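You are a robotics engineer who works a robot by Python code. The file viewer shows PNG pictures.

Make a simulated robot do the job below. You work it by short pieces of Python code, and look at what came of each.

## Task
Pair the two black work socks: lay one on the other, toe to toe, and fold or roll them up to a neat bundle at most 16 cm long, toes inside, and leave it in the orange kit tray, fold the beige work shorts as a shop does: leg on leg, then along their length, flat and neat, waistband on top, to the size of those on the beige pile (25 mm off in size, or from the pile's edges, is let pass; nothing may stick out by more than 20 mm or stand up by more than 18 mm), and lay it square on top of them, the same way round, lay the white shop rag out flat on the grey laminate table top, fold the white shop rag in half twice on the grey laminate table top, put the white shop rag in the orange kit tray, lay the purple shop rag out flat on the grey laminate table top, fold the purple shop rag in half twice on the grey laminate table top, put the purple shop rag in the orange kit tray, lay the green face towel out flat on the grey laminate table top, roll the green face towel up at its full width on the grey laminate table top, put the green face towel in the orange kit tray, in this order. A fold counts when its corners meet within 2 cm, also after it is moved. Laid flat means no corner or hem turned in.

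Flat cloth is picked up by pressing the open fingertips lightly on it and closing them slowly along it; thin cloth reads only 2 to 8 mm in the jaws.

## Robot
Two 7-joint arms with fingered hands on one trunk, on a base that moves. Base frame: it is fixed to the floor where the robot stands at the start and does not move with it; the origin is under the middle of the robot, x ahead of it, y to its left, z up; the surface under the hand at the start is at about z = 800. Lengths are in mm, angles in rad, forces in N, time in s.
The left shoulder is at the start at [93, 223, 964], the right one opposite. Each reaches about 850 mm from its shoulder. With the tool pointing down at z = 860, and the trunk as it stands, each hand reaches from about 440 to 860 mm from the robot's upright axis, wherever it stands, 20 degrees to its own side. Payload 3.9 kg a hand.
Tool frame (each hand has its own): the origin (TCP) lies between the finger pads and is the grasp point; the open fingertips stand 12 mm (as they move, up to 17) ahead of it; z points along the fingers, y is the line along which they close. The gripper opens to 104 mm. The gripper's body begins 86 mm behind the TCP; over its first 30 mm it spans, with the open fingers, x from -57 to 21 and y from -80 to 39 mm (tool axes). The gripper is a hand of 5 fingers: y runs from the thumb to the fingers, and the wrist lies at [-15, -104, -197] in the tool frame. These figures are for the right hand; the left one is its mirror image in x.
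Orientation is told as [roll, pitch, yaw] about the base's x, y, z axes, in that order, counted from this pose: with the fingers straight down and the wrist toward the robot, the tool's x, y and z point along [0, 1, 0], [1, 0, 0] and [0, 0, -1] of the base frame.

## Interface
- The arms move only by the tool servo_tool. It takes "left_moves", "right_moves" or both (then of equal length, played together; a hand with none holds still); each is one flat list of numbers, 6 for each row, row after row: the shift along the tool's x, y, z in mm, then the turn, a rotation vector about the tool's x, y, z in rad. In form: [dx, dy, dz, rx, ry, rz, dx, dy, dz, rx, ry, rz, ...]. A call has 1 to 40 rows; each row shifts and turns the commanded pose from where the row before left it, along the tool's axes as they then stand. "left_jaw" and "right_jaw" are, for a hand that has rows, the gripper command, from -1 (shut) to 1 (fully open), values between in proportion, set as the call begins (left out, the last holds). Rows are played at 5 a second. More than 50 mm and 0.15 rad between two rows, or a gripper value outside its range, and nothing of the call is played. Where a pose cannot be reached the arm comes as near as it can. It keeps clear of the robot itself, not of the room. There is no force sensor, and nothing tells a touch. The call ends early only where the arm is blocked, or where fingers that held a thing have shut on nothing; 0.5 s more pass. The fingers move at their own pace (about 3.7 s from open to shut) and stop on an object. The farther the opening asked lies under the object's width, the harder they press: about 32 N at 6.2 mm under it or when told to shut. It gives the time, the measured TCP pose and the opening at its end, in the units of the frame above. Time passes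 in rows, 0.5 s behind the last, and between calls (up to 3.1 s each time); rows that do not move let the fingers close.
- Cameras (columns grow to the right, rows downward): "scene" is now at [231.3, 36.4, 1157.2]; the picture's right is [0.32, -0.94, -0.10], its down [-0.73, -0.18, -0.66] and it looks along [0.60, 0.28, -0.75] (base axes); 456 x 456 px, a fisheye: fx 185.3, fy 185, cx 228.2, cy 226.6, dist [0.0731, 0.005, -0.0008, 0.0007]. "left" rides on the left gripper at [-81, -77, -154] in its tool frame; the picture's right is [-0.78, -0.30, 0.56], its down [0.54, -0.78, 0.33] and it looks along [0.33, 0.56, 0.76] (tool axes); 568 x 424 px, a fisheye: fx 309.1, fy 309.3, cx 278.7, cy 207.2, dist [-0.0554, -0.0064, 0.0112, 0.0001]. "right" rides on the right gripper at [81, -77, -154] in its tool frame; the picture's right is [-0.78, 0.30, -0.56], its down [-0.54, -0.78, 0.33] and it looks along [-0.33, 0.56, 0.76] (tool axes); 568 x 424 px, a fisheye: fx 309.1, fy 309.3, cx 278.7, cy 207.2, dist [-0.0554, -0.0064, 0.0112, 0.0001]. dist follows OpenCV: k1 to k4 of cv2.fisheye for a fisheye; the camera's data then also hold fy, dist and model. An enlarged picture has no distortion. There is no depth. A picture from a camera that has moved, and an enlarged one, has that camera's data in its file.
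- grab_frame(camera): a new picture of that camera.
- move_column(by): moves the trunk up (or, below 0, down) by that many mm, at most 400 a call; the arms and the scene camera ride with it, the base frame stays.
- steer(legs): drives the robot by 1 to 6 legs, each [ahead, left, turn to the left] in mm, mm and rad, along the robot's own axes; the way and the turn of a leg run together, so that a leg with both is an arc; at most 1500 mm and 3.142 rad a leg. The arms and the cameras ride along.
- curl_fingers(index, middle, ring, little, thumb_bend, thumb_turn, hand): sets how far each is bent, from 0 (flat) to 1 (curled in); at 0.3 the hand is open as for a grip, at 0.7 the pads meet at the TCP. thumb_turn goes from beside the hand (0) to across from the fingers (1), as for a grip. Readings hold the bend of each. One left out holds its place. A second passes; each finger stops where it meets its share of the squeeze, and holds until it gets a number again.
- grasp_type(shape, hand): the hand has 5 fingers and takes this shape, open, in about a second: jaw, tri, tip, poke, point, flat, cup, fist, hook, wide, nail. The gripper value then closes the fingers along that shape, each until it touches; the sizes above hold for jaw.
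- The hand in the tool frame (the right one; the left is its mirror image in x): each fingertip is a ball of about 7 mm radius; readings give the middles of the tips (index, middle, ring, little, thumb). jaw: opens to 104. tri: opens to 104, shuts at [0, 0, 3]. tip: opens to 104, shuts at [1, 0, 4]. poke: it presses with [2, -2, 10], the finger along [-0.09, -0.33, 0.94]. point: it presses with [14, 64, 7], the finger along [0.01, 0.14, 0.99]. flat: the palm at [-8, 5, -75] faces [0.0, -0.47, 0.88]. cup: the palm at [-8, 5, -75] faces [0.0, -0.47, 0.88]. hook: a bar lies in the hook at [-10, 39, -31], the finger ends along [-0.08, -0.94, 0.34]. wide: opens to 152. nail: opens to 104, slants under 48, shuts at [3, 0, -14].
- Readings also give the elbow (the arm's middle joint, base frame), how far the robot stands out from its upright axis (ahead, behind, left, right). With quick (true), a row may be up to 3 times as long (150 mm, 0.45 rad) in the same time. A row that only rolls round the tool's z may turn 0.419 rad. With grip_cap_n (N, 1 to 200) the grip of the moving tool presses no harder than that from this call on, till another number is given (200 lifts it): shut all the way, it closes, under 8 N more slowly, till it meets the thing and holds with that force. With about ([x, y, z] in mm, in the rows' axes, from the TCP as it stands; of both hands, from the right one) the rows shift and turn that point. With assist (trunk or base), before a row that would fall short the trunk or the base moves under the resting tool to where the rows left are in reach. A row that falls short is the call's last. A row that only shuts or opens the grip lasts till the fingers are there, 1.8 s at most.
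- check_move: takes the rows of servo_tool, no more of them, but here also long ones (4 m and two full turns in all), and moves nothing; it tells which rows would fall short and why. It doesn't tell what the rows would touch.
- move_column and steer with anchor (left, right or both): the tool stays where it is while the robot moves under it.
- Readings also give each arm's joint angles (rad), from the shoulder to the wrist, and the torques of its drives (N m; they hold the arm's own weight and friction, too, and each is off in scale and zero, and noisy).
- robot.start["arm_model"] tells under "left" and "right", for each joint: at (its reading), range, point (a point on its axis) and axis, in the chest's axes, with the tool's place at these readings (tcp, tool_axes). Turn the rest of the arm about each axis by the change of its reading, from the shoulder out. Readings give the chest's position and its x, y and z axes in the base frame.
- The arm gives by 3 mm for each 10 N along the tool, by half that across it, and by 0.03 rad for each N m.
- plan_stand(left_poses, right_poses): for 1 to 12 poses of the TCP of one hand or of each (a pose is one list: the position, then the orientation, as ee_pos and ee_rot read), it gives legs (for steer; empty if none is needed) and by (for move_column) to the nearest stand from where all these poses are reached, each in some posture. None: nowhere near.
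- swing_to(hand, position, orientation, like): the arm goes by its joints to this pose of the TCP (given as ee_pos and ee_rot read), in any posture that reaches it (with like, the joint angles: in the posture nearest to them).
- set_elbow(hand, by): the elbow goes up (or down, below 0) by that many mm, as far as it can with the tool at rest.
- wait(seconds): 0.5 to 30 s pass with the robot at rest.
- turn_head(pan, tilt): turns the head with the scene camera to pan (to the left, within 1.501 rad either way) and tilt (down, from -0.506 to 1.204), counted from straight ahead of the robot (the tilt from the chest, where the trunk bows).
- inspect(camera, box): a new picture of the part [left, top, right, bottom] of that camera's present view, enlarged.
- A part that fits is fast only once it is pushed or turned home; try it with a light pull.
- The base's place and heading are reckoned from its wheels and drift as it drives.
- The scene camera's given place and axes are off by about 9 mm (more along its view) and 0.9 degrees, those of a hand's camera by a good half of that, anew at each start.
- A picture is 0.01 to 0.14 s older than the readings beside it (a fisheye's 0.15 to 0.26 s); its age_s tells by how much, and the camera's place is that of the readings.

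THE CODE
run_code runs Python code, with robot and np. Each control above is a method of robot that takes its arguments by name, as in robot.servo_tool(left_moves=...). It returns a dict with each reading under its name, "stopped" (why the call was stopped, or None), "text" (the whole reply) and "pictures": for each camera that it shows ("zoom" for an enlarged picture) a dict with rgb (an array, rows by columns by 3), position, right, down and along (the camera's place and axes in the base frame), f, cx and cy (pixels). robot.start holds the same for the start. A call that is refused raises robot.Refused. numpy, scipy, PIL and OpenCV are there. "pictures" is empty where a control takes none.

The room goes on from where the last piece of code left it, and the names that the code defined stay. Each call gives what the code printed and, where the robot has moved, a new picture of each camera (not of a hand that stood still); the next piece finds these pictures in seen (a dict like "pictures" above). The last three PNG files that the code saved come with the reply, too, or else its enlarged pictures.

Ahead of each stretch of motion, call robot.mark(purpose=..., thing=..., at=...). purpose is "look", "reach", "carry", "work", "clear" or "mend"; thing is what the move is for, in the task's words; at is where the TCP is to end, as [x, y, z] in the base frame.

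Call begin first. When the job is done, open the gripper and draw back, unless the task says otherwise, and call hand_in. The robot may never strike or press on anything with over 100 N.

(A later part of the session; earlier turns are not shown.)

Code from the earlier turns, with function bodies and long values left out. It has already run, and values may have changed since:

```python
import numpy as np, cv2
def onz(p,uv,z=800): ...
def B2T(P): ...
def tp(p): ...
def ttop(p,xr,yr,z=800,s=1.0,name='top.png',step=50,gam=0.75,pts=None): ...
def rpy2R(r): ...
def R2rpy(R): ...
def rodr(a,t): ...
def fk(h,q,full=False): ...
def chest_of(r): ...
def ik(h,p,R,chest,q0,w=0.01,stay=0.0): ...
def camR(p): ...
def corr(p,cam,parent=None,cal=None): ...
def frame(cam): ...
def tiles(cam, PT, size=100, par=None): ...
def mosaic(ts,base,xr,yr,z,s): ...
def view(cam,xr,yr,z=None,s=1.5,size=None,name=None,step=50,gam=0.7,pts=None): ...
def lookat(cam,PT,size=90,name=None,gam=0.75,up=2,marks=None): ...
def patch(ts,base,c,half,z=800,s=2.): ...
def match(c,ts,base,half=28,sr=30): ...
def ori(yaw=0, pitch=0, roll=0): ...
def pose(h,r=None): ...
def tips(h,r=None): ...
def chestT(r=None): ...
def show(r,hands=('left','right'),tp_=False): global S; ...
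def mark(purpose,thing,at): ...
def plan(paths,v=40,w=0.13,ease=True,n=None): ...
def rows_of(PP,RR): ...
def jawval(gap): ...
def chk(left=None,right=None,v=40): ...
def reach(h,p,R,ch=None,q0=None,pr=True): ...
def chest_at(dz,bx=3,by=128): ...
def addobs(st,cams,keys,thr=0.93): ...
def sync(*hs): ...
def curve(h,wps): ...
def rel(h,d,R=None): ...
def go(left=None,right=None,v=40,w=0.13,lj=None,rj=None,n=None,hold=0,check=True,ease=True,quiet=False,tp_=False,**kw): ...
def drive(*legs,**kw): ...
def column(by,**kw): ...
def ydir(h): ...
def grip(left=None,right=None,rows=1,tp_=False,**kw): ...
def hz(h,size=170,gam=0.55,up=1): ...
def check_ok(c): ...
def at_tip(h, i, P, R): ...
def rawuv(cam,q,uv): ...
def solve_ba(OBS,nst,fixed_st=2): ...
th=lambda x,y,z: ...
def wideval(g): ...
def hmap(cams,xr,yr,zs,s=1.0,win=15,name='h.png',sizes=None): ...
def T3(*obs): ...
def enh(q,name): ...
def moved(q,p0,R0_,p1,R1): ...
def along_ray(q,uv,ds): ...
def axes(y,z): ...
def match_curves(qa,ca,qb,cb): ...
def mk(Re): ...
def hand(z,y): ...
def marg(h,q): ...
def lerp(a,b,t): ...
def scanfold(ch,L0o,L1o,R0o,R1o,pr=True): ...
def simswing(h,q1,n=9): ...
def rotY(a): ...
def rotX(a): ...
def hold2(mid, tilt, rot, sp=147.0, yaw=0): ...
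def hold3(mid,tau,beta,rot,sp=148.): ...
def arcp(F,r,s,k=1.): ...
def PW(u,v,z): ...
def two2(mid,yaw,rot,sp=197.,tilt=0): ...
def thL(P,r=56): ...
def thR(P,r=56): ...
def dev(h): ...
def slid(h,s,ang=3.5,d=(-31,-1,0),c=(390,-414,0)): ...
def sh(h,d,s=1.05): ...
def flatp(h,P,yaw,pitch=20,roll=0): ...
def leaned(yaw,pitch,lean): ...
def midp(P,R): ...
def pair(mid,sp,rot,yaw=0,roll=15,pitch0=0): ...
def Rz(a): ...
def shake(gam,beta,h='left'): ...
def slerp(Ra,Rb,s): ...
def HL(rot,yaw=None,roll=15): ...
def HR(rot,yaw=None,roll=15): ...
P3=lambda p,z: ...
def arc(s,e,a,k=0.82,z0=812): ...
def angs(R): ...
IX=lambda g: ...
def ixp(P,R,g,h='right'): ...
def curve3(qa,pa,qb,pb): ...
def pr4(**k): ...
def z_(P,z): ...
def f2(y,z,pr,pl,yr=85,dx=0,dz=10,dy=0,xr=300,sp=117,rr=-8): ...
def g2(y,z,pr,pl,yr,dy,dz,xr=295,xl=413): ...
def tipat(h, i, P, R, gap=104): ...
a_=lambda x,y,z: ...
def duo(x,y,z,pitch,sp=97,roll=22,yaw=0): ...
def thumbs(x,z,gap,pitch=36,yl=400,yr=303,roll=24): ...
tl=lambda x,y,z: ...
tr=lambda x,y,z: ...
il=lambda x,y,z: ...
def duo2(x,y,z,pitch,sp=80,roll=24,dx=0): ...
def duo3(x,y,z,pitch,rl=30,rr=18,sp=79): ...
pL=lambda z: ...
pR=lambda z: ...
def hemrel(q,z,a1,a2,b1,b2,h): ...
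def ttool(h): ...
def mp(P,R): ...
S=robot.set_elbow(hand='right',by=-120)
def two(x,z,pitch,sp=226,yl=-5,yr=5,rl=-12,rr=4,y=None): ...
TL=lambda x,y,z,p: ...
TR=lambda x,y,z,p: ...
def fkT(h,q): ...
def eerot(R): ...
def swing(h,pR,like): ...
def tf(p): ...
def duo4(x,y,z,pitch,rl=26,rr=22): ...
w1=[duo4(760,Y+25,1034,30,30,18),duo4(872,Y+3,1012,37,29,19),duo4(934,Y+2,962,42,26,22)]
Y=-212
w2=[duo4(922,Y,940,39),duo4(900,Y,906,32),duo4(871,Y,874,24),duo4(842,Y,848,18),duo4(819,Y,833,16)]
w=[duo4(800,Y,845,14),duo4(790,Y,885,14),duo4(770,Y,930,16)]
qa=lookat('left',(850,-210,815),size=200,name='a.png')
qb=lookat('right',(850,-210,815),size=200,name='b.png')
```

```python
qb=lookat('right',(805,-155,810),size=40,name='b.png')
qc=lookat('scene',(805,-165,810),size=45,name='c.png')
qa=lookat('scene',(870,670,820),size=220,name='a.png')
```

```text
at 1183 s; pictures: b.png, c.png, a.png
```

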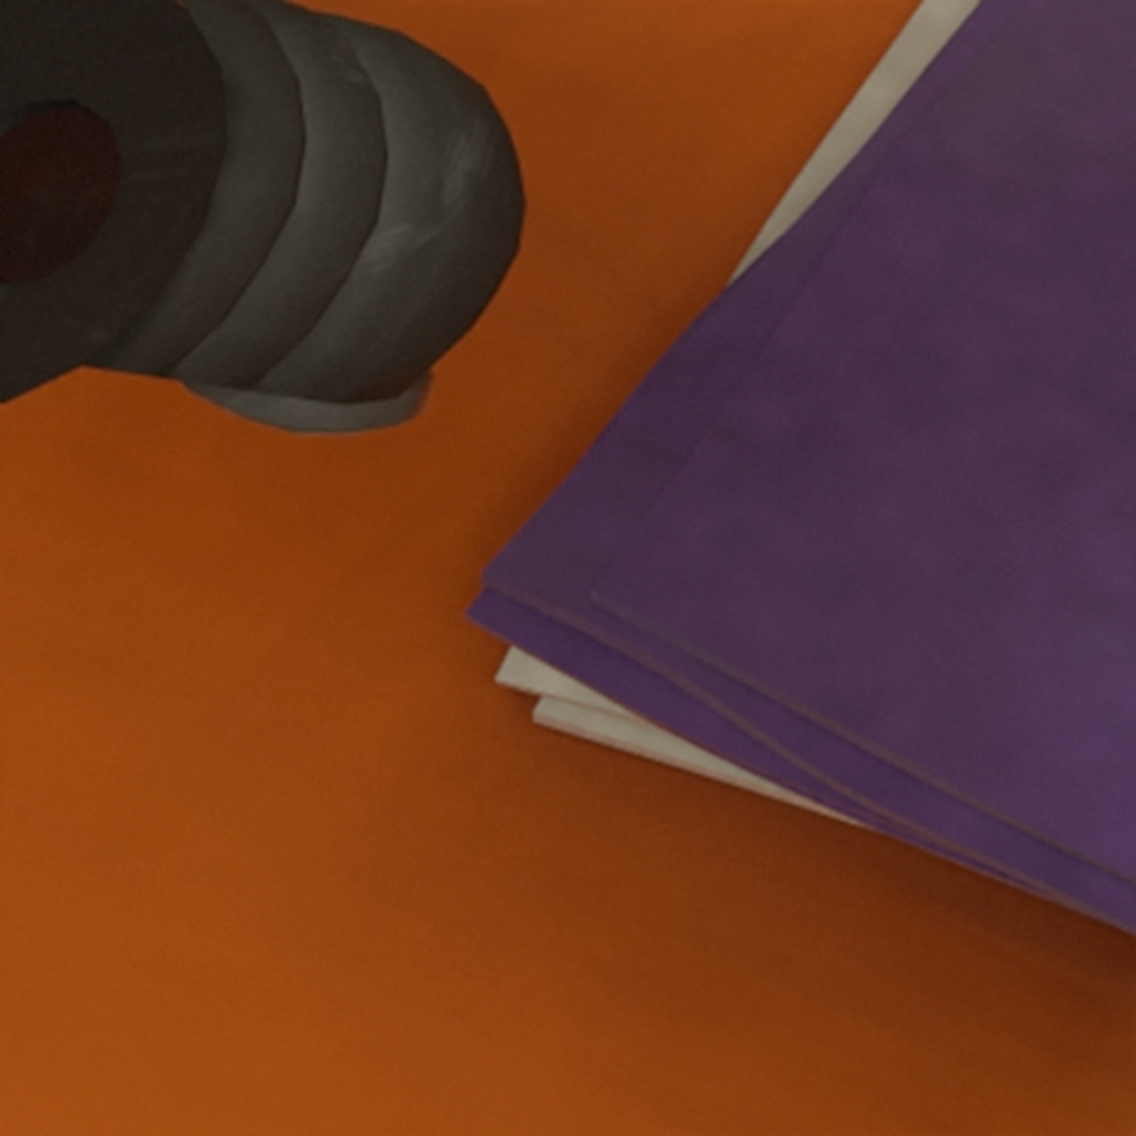

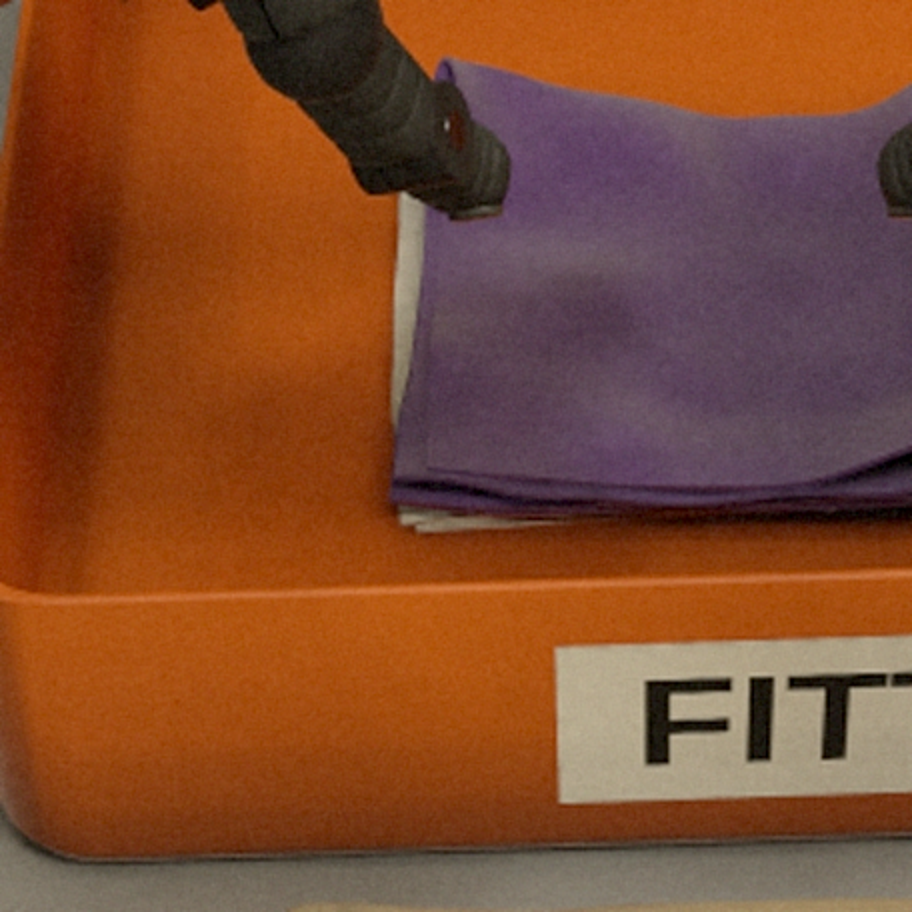

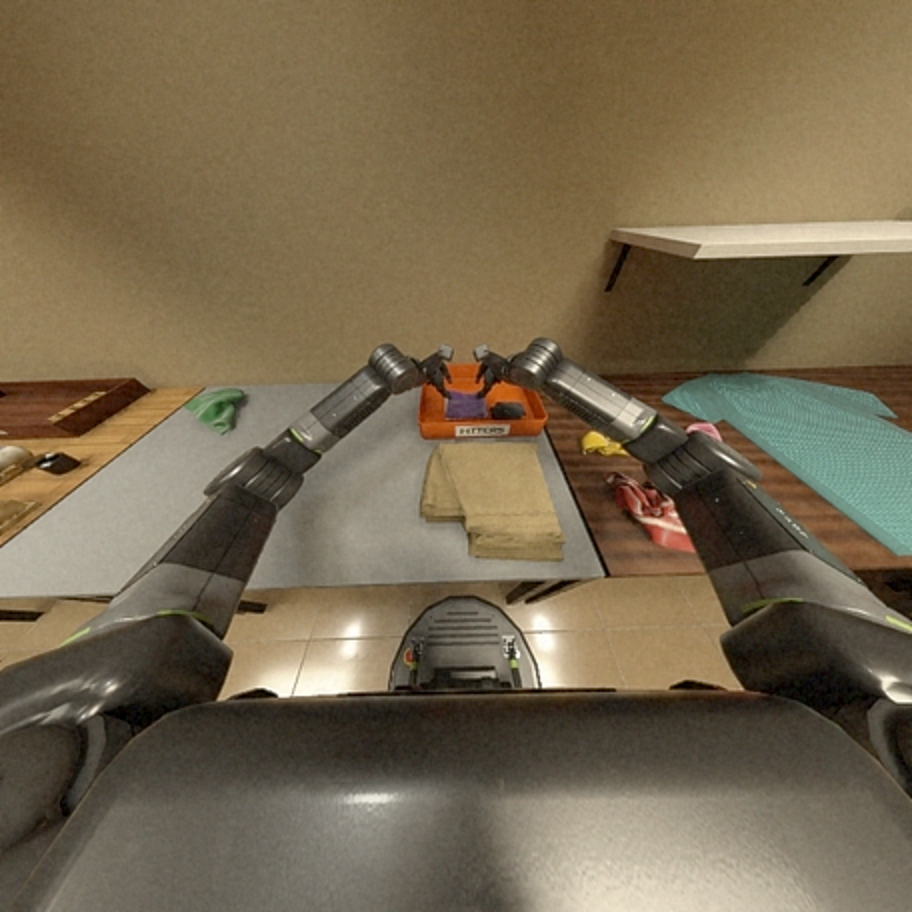

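```python
mark('reach','green face towel',(778,450,935))
drive([0,620,0]); sync()
view('scene',(650,1100),(450,900),z=810,s=2.0,name='c.png')
qa=lookat('left',(870,670,820),size=240,name='a.png')
qb=lookat('right',(870,670,820),size=240,name='b.png')
```

```text
t 1186.4 stopped None baseT [101. 429.] 0.011
  left [771.7 461.1 934.9] ypr [  0.4  15.9 -25.9] gap 39.0 q [ 1.32  0.42 -1.02  1.5   0.69 -1.    1.06] el [428. 775. 979.]
  right [767.6 378.4 935.7] ypr [-0.1 15.9 22.3] gap 42.4 q [ 1.39  0.51 -1.11  1.56  0.71 -1.02  1.11] el [429.  65. 999.]
at 1186 s; pictures: scene, right, left, c.png, a.png, b.png
```

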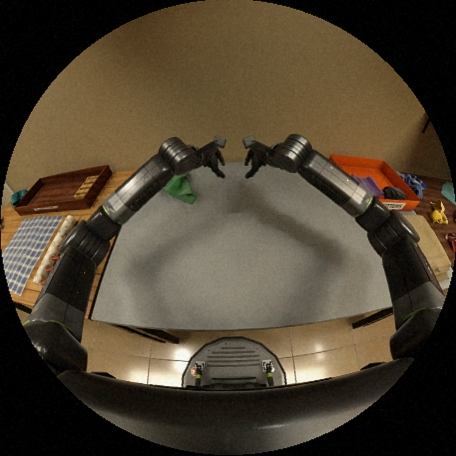

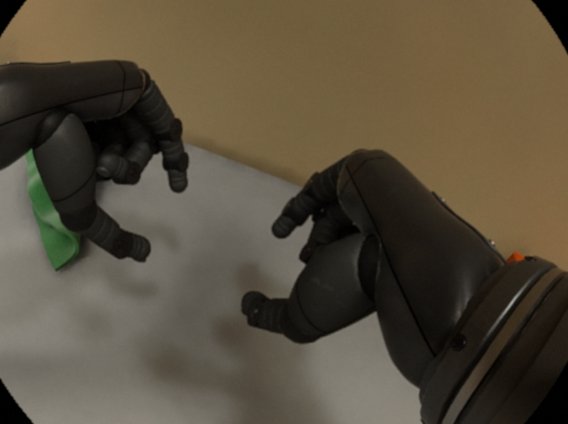

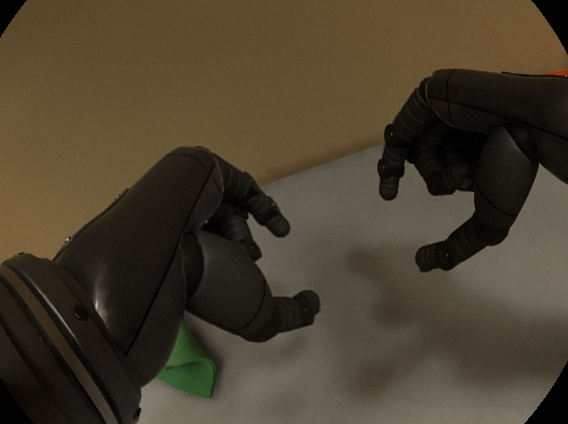

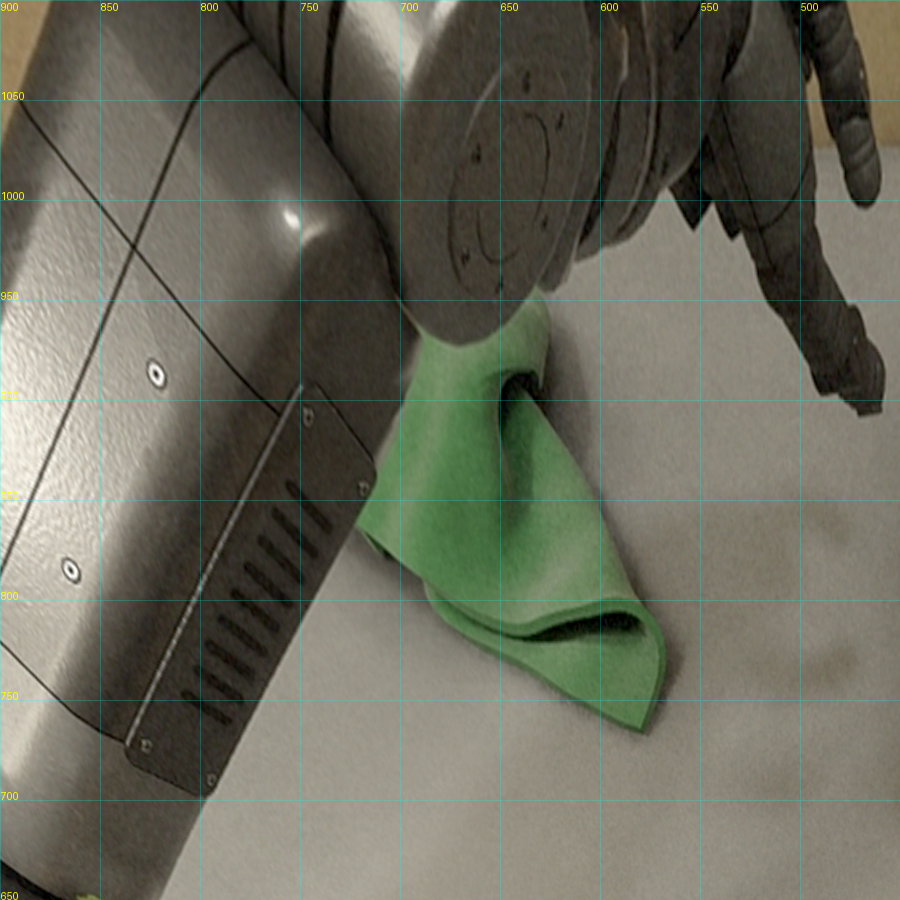

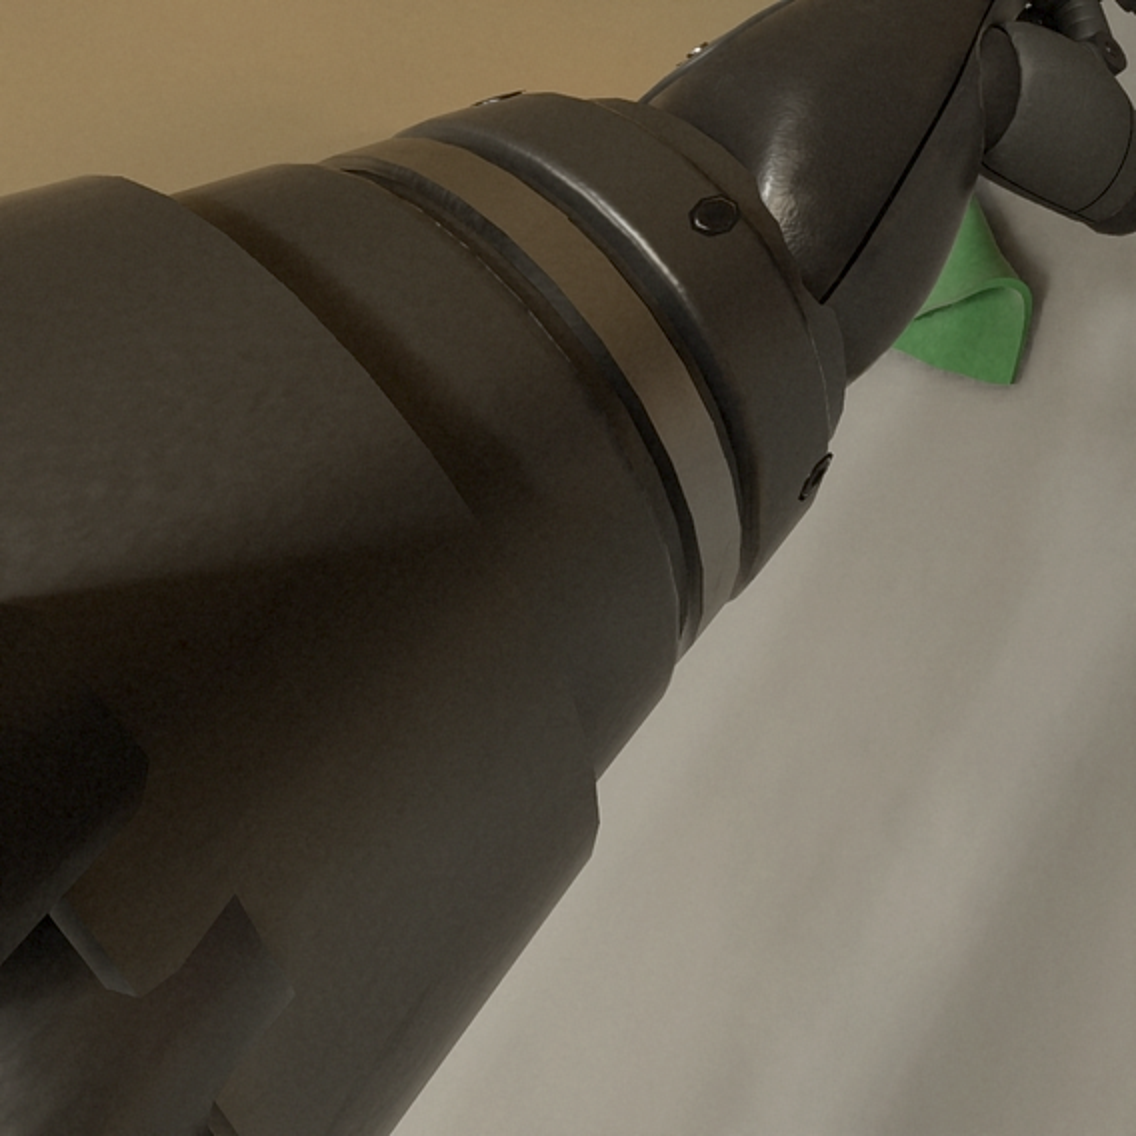

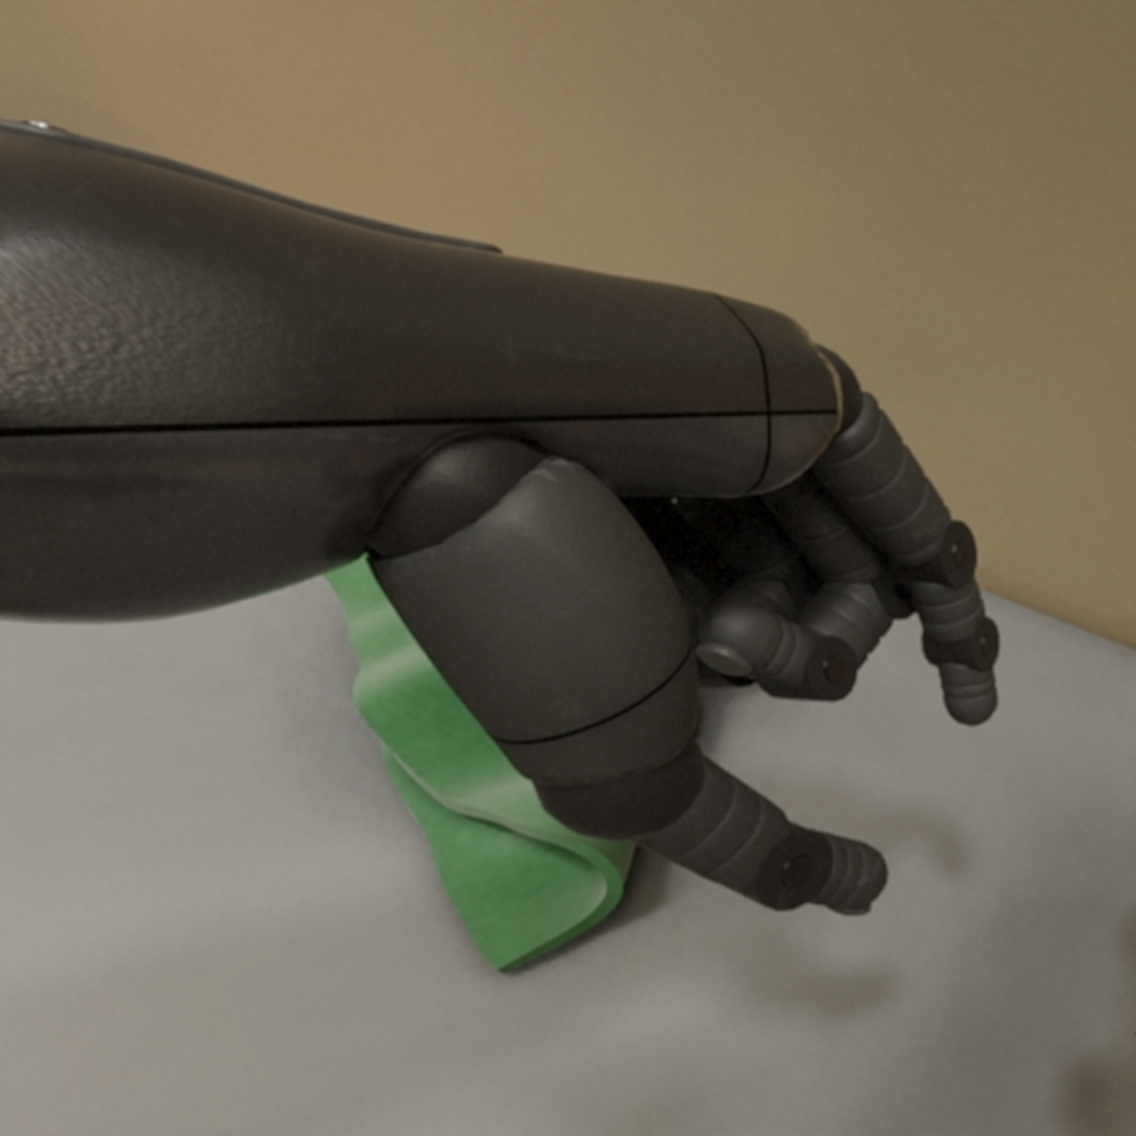

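```python
L=[mp((780,640,960),ori(3,12,-18)),mp((800,800,955),ori(8,10,-10))]
Rr_=[mp((740,440,930),ori(10,12,16)),mp((715,515,905),ori(20,8,10))]
print(chk(left=L,right=Rr_)['text'][:100])
mark('reach','green face towel',(800,800,958))
go(left=L,right=Rr_,hold=3)
view('scene',(650,1100),(450,900),z=810,s=2.0,name='c.png')
qa=lookat('left',(860,680,820),size=230,name='a.png')
qb=lookat('right',(850,670,820),size=200,name='b.png')
```

```text
every row is in reach
left fingertips at the last pose, as now bent (base frame): [[502.0, 1039.0, 9
t 1190.1 stopped None baseT [101. 429.] 0.013
  left [800.  801.4 958. ] ypr [  8.2  10.  -10.4] gap 39.0 q [ 1.45  0.8  -0.93  1.18  1.06 -1.09  0.44] el [ 372.  881. 1035.]
  right [714.4 514.6 908.3] ypr [20.1  8.1  9.9] gap 42.4 q [ 1.48  0.21 -1.24  1.4   0.84 -1.14  0.88] el [ 464.  163. 1018.]
at 1190 s; pictures: scene, right, left, c.png, a.png, b.png
```

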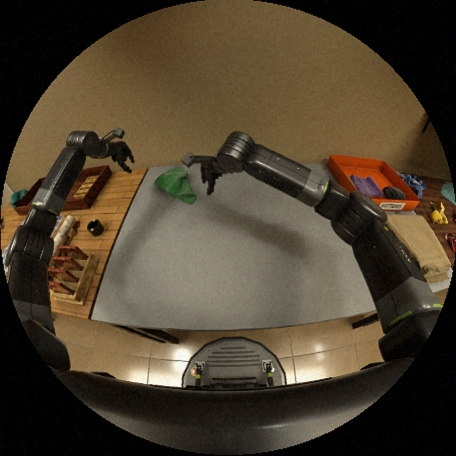

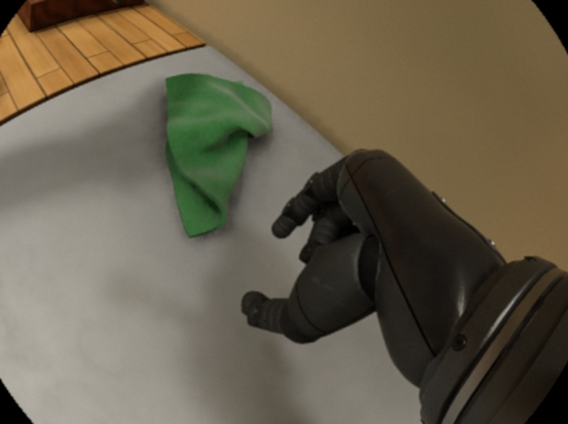

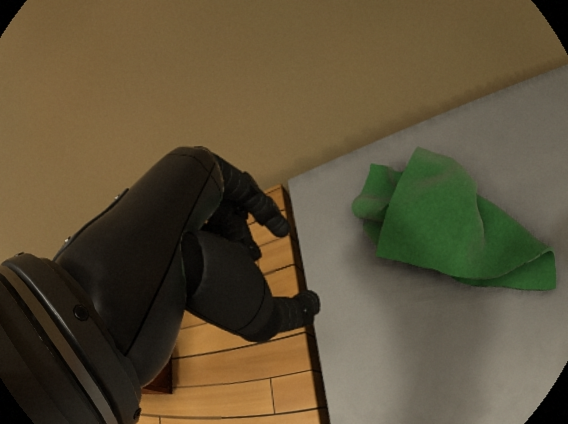

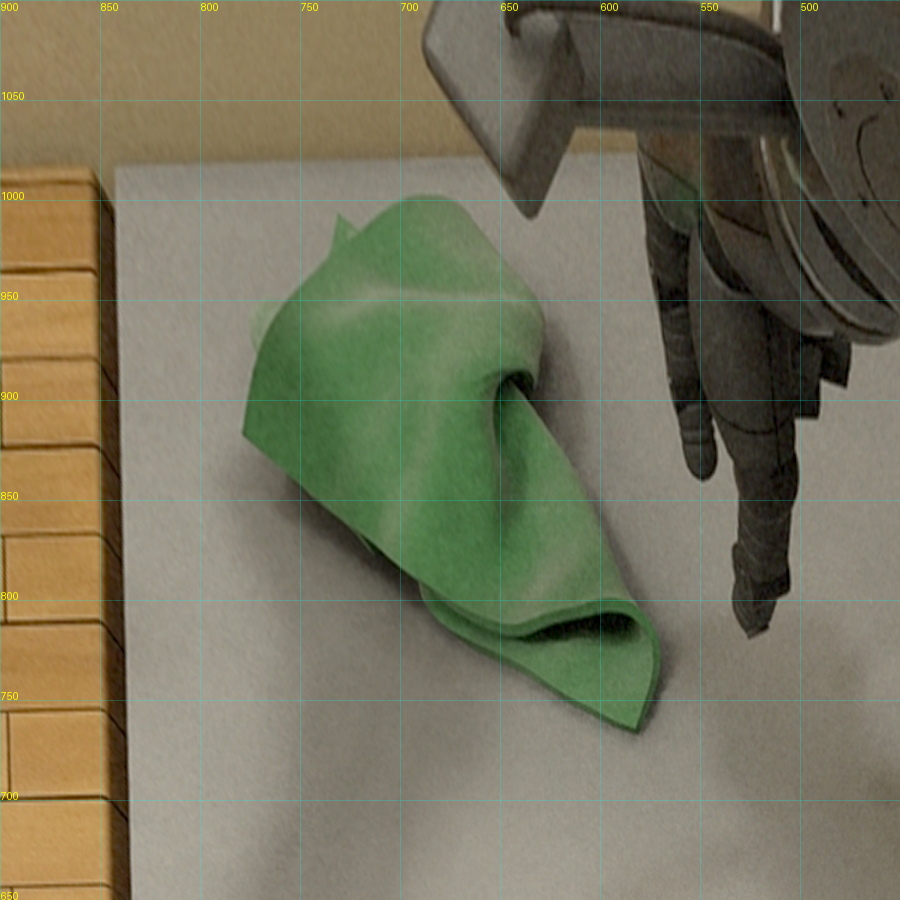

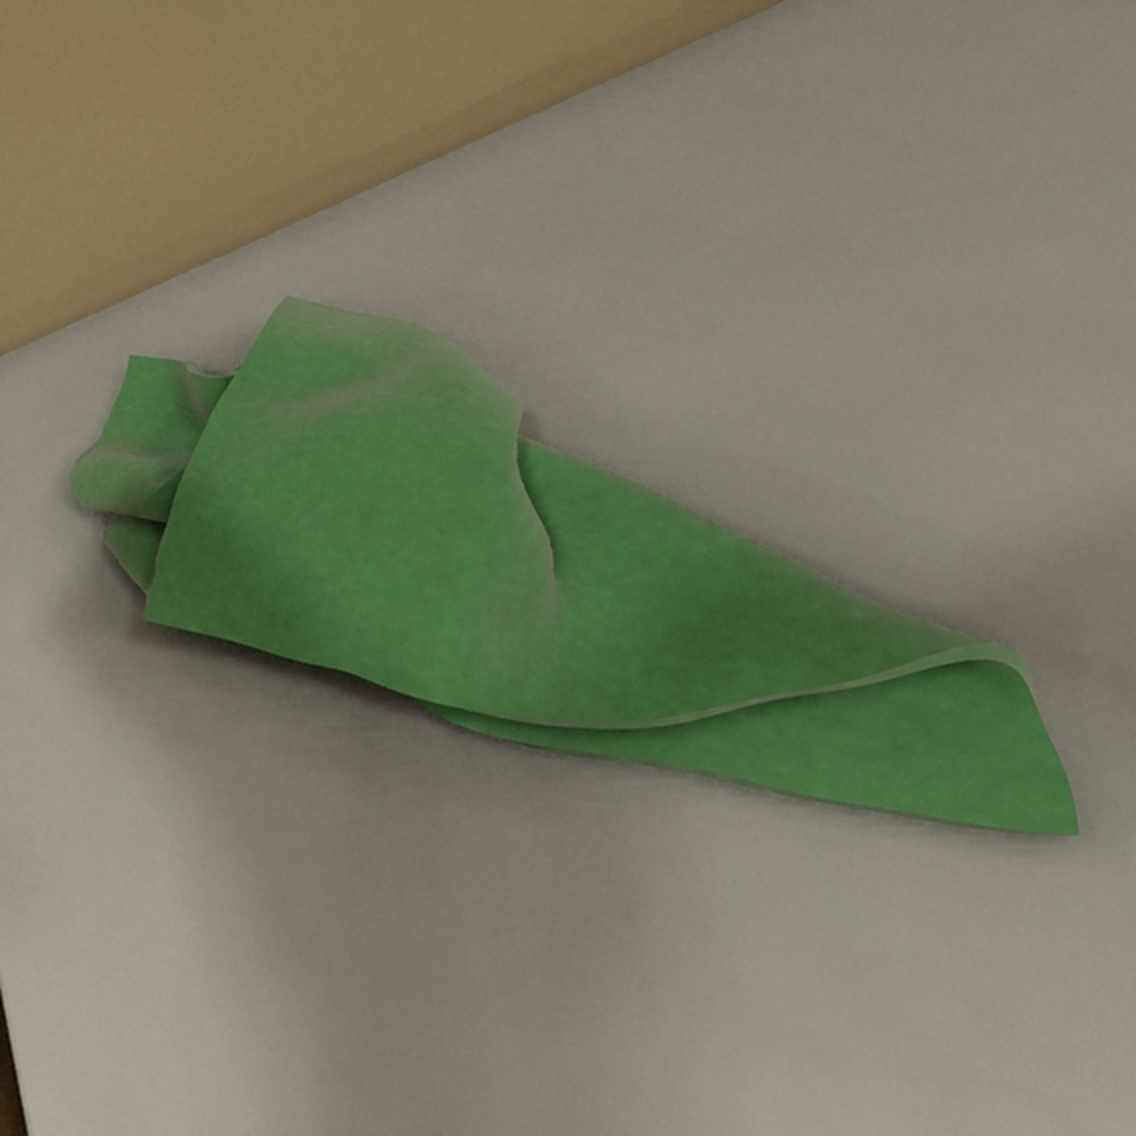

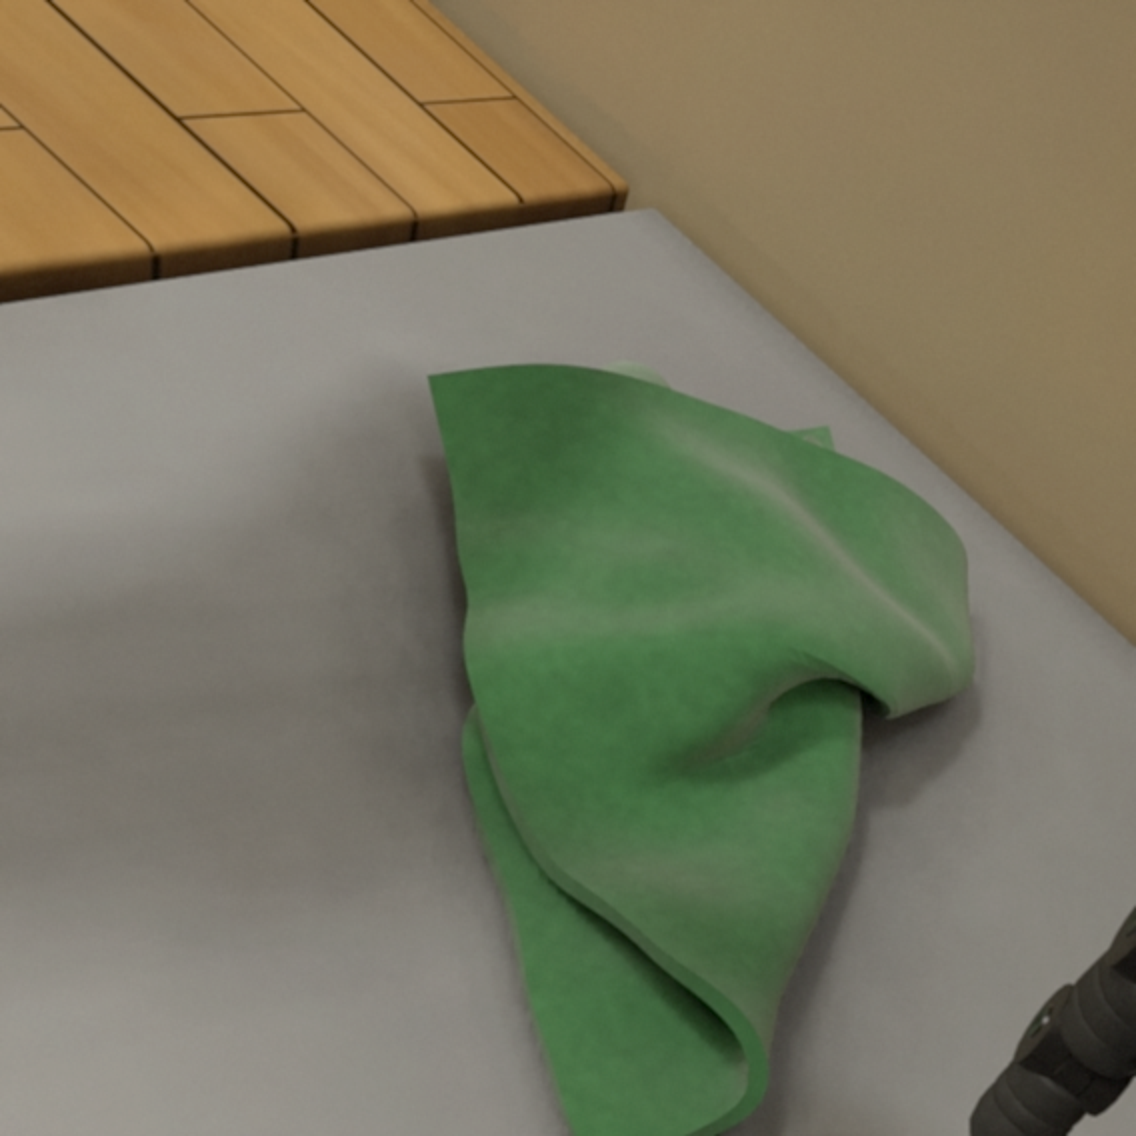

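```python
B=T3((qa,(146,621)),(qb,(429,377)))
print('hem',curve3(qa,[(200,634),(270,654),(340,669),(440,704),(560,722),(660,718),(780,697),(880,672),(980,647)],qb,[(429,377),(445,460),(457,550),(467,600),(465,660),(490,755),(540,862),(600,905),(680,960),(740,1010),(765,1060)]))
print('side hem',curve3(qa,[(158,560),(172,500),(200,435),(240,365)],qb,[(429,377),(520,364),(600,371),(700,398),(800,437),(900,480),(960,535)]))
qa2=lookat('left',(755,590,808),size=90,name='a.png')
qb2=lookat('right',(755,590,808),size=90,name='b.png')
qc2=lookat('left',(865,765,820),size=90,name='c.png')
```

```text
[848.5 759.1 835.6] [0.4 0.4]
(200, 634) [843.4 744.4 823.5] 0.09
(270, 654) [830.9 726.  819.7] 0.06
(340, 669) [816.7 709.5 827.1] 0.01
(440, 704) [804.5 686.3 809.4] 0.01
(560, 722) [779.  672.  851.6] 0.07
(660, 718) [763.3 667.3 893.1] 0.02
(780, 697) [780.8 616.8 820.1] 0.1
(880, 672) [779.4 598.7 826.1] 0.02
(980, 647) [780.5 577.  822.3] 0.02
hem [[843.42 744.43 823.45]
 [830.94 726.03 819.72]
 [816.69 709.46 827.06]
 [804.47 686.29 809.44]
 [778.98 672.03 851.56]
 [763.35 667.26 893.07]
 [780.77 616.85 820.05]
 [779.37 598.73 826.1 ]
 [780.52 576.97 822.28]]
(158, 560) [864.  747.9 844.7] 0.29
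(172, 500) [883.2 735.9 847.9] 0.28
(200, 435) [905.7 717.9 847.9] 0.11
(240, 365) [932.  693.8 845.3] 0.12
side hem [[863.99 747.93 844.71]
 [883.21 735.87 847.93]
 [905.73 717.91 847.94]
 [932.01 693.81 845.32]]
at 1190 s; pictures: a.png, b.png, c.png
```

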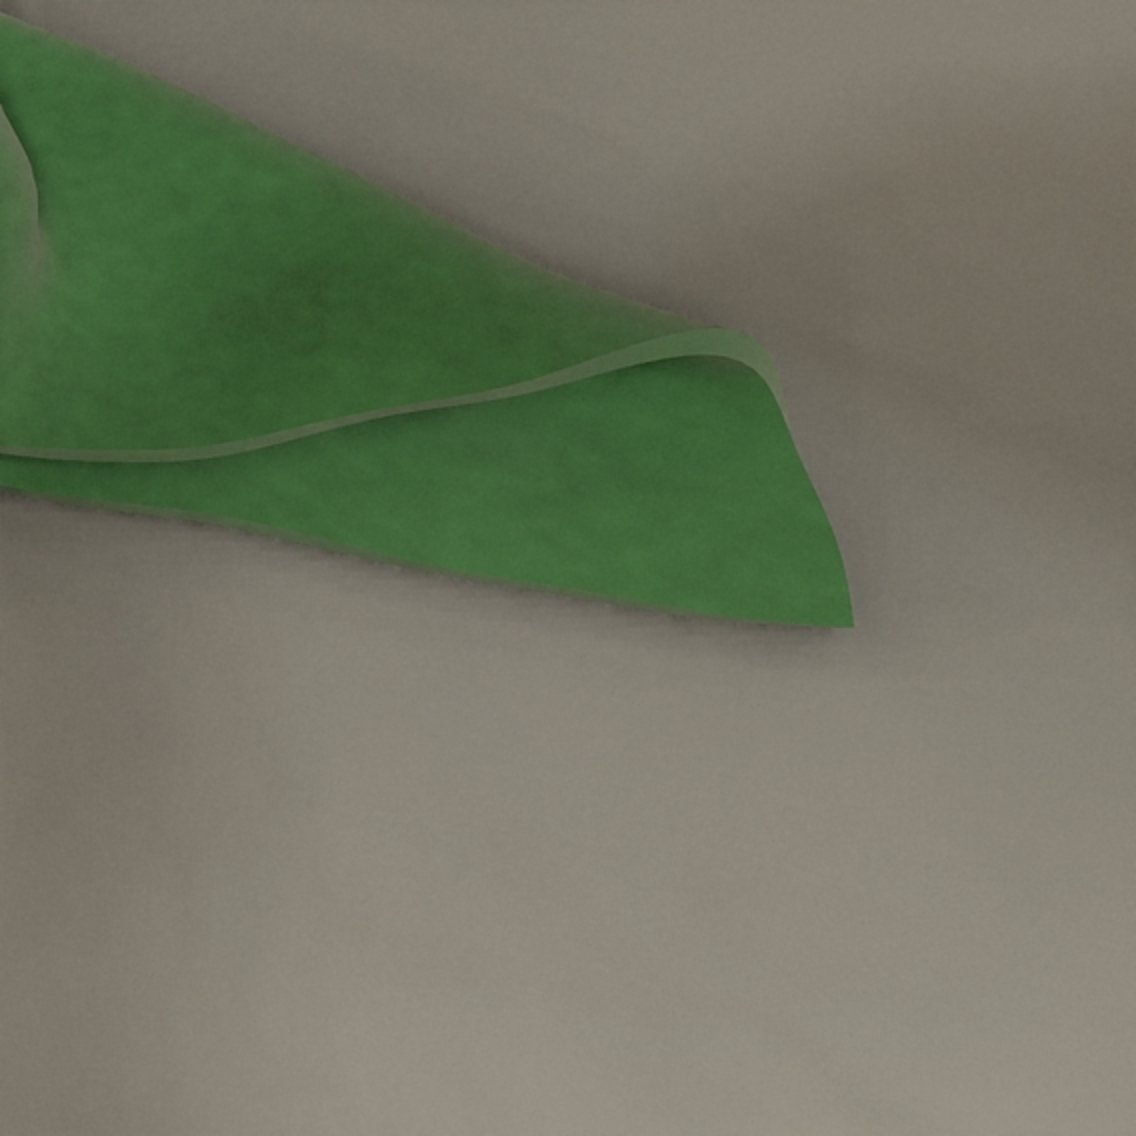

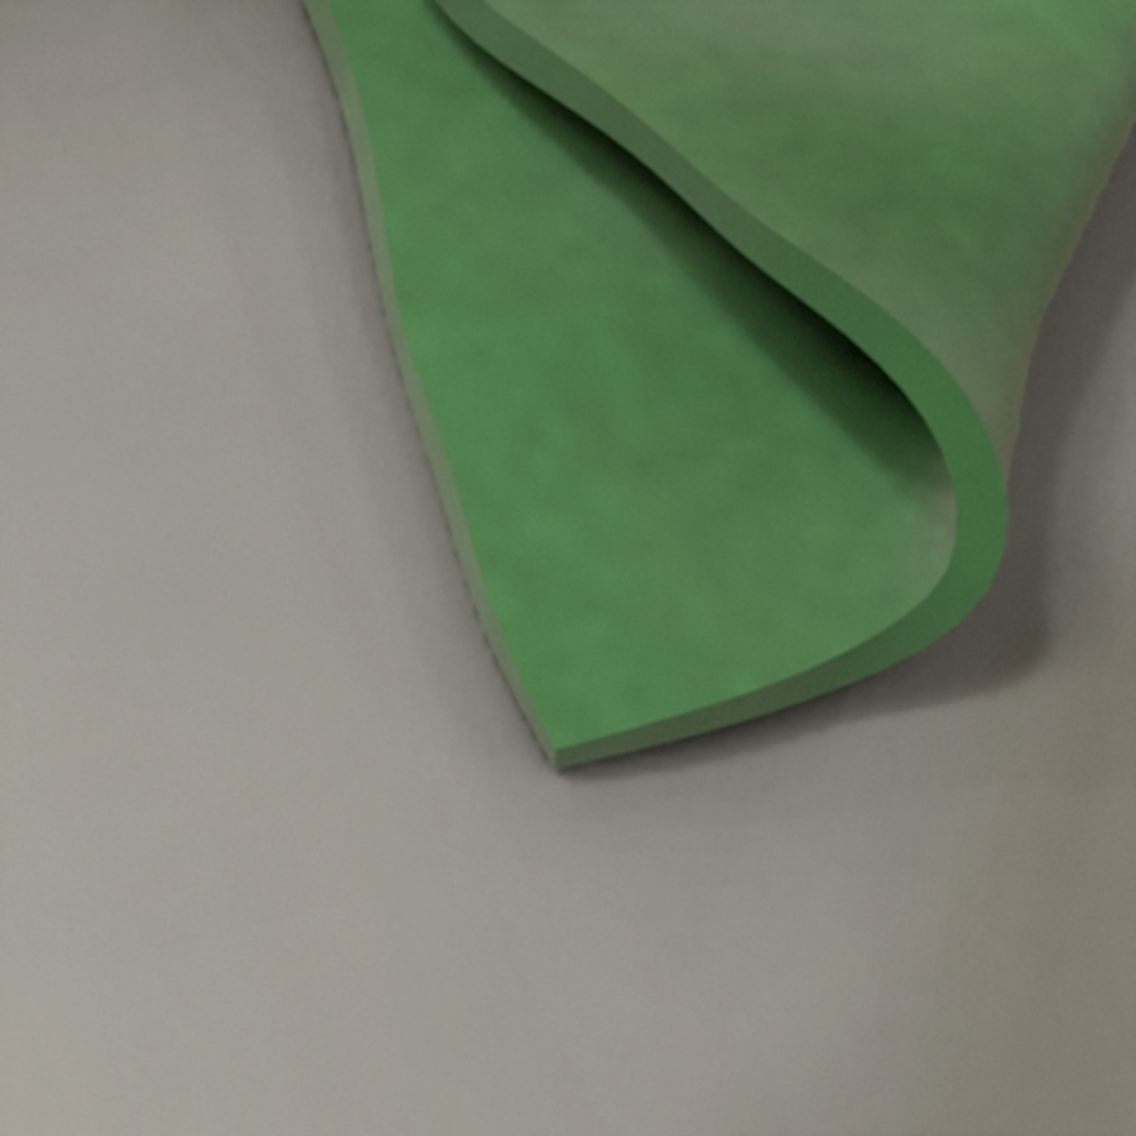

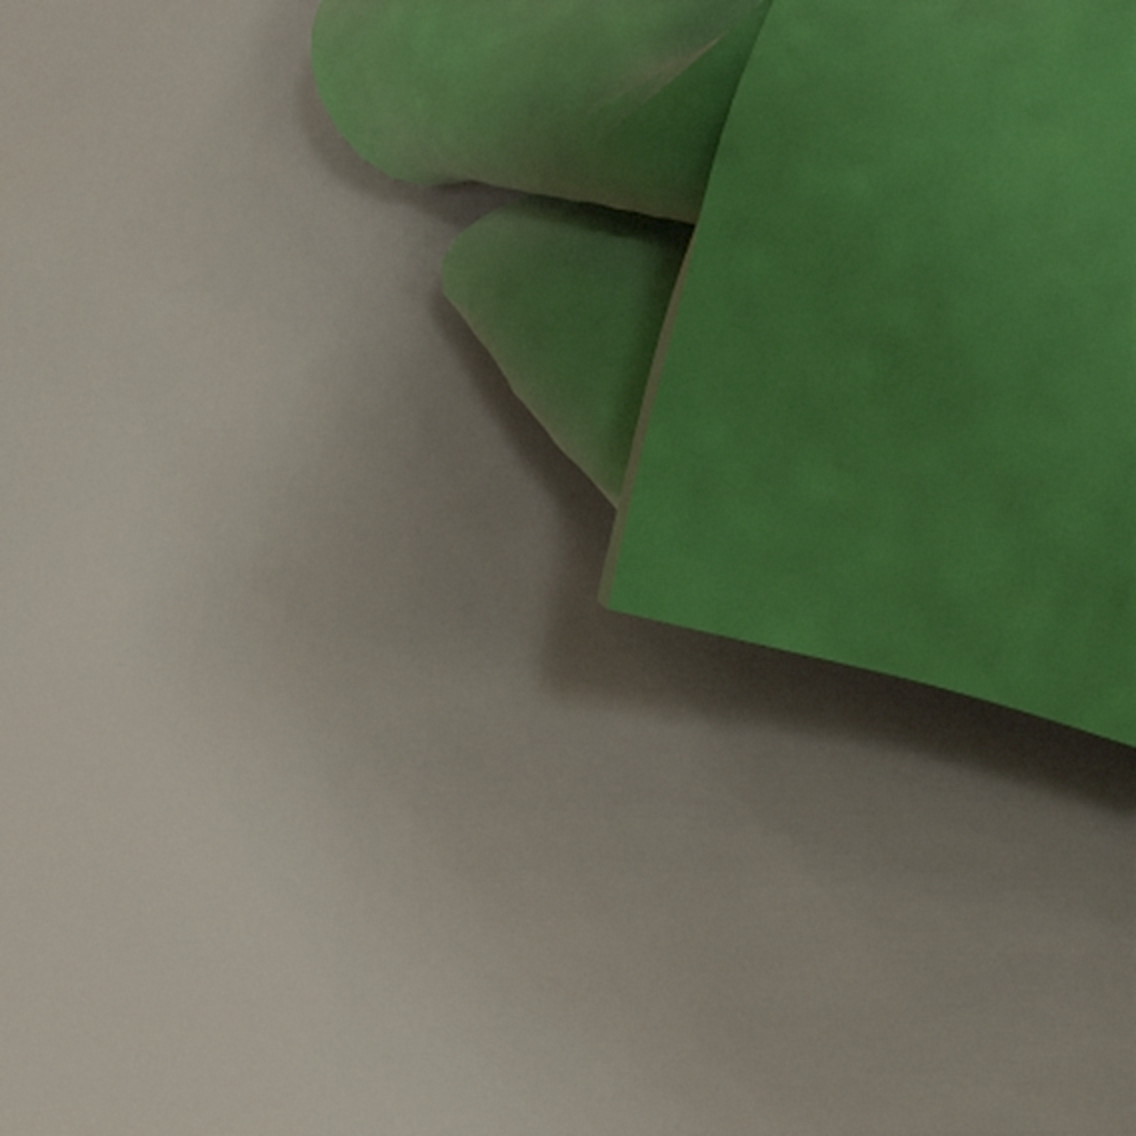

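```python
A=T3((qa2,(853,626)),(qb2,(556,748))); print('thickness',onz(qb2,(556,748),803.5),onz(qb2,(557,768),799.5))
view('scene',(250,1050),(750,1350),z=805,s=1.1,name='c.png')
RB=ori(-33,44,-8)
e1=np.array([-0.54,-0.84,0]);e2=np.array([0.81,-0.59,0])
tB=B+15*e1+9*e2; tB[2]=816
L=[mp((790,790,900),ori(-15,28,-9)),tipat('left',4,tB-45*e2+[0,0,10],RB,44),tipat('left',4,tB-25*e2,RB,44),tipat('left',4,tB,RB,44)]
print(chk(left=L)['text'][:300])
q=np.array(S['left_joint angles'])
for p,R in L: q=reach('left',p,R,chestT(),q0=q)[0]
```

```text
[741.5 581.6 804.2] [0.1 0.1]
thickness [741.87 581.81 803.5 ] [742.76 581.27 799.5 ]
left hand would fall short: row 10 (row 10: the arm is stretched; short by 13.0 mm and 0.0 rad; the last pose is in reach with the trunk moved by -100.0 mm; with assist the robot looks for a place from which the rows are in reach)
left fingertips at the last pose, as now bent (base frame): [[583.0, 
left [789. 791. 903.] [-15.  28.  -9.] q [ 0.98  0.75 -0.37  1.24  1.29 -0.86 -0.33] err 0.0 0.0 el [335. 873. 933.]
left [827. 758. 848.] [-33.  44.  -8.] q [ 1.08  0.39  0.14  0.6   1.49 -1.11 -1.35] err 0.0 0.0 el [398. 784. 923.]
left [843. 746. 838.] [-33.  44.  -8.] q [ 1.19  0.35  0.24  0.4   1.4  -1.11 -1.48] err 0.1 0.0 el [417. 773. 949.]
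left [864. 731. 838.] [-33.  44.  -8.] q [ 1.33  0.33  0.31  0.15  1.33 -1.05 -1.62] err 4.7 0.01 el [434. 769. 988.]
at 1190 s; pictures: scene, c.png
```

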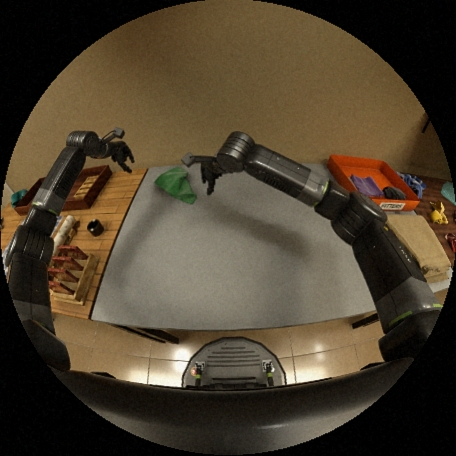

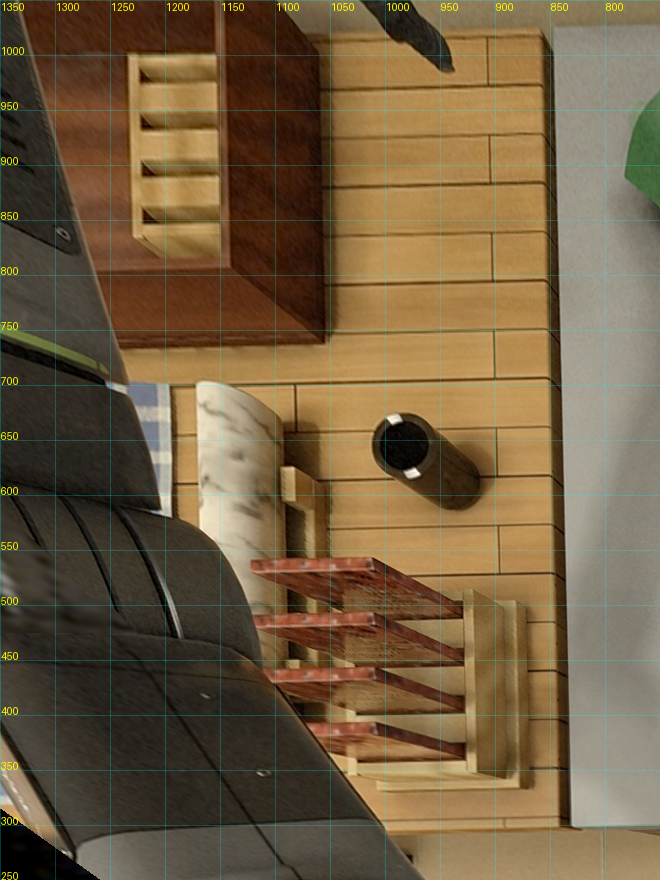

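```python
RB=ori(-17,39,-8)
ap=np.array([0.956,-0.292,0])
L=[mp((795,780,905),ori(-5,26,-9)),tipat('left',4,tB-45*ap+[0,0,8],RB,48),tipat('left',4,tB-25*ap,RB,48)]
print(chk(left=L+[tipat('left',4,tB,RB,48)])['text'][:100])
q=np.array(S['left_joint angles'])
for p,R in L+[tipat('left',4,tB,RB,48)]: q=reach('left',p,R,chestT(),q0=q)[0]
mark('reach','green face towel, raised corner',(868,732,836))
go(left=L,hold=3,lj=jawval(48))
print(tips('left')[[0,4]],tB)
qa=lookat('left',(848,745,828),size=120,name='a.png')
qb=lookat('right',(848,745,828),size=100,name='b.png')
```

```text
every row is in reach
left fingertips at the last pose, as now bent (base frame): [[589.0, 990.0, 85
left [794. 781. 908.] [-5. 26. -9.] q [ 1.09  0.86 -0.69  1.36  1.07 -0.72  0.18] err 0.0 0.0 el [330. 896. 966.]
left [826. 748. 846.] [-17.  39.  -8.] q [ 0.87  0.53 -0.24  1.09  1.39 -0.65 -0.73] err 0.0 0.0 el [347. 817. 884.]
left [845. 742. 838.] [-17.  39.  -8.] q [ 0.92  0.43 -0.15  0.96  1.35 -0.69 -0.84] err 0.0 0.0 el [367. 790. 886.]
left [869. 735. 838.] [-17.  39.  -8.] q [ 1.02  0.38 -0.14  0.79  1.37 -0.69 -0.95] err 0.0 0.0 el [391. 774. 905.]
t 1193.0 stopped stopped in row 8 (left hand): the arm was blocked; the commanded pose is now the measured one baseT [101. 430.] 0.013
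  left [832.1 758.8 883.7] ypr [-15.7  39.7  -7.5] gap 46.3 q [ 1.06  0.78 -0.75  1.14  1.67 -0.41 -0.55] el [343. 875. 948.]
time: 1193.0
left_ee_pos: [522.4, 997.6, 883.7]
left_ee_rot: [-0.131, -0.693, 0.075]
left_finger_gap: 46.3
left_shape: tip
left_bend: [0.51, 0.93, 0.95, 0.96, 0.53, 1.0]
left_fingertips: [[-0.2, 30.5, 4.2], [9.3, -4.6, -46.9], [25.3, -7.2, -55.3], [36.8, -7.8, -62.1], [-0.3, -31.5, 3.6]]
left_joint  ... of: [0.873, 0.0]
trunk travel left (down, up): [-202.0, 190.0]
robot x, y, heading: [-52.1, 438.3, 0.362]
stands out: [780.0, 410.0, 520.0, 340.0]
chest position: [-48.0, 442.1, 1085.0]
chest axes: [[0.9276, 0.3497, -0.1314], [-0.353, 0.9356, -0.0014], [0.1225, 0.0477, 0.9913]]
head pan, tilt: [0.0, 0.75]
stopped in row 8 (left hand): the arm was blocked; the commanded pose is now the measured one
Traceback (most recent call last):
  File "code451", line 8, in <module>
    go(left=L,hold=3,lj=jawval(48))
    ~~^^^^^^^^^^^^^^^^^^^^^^^^^^^^^
RuntimeError: stopped
at 1193 s; pictures: scene, left
```

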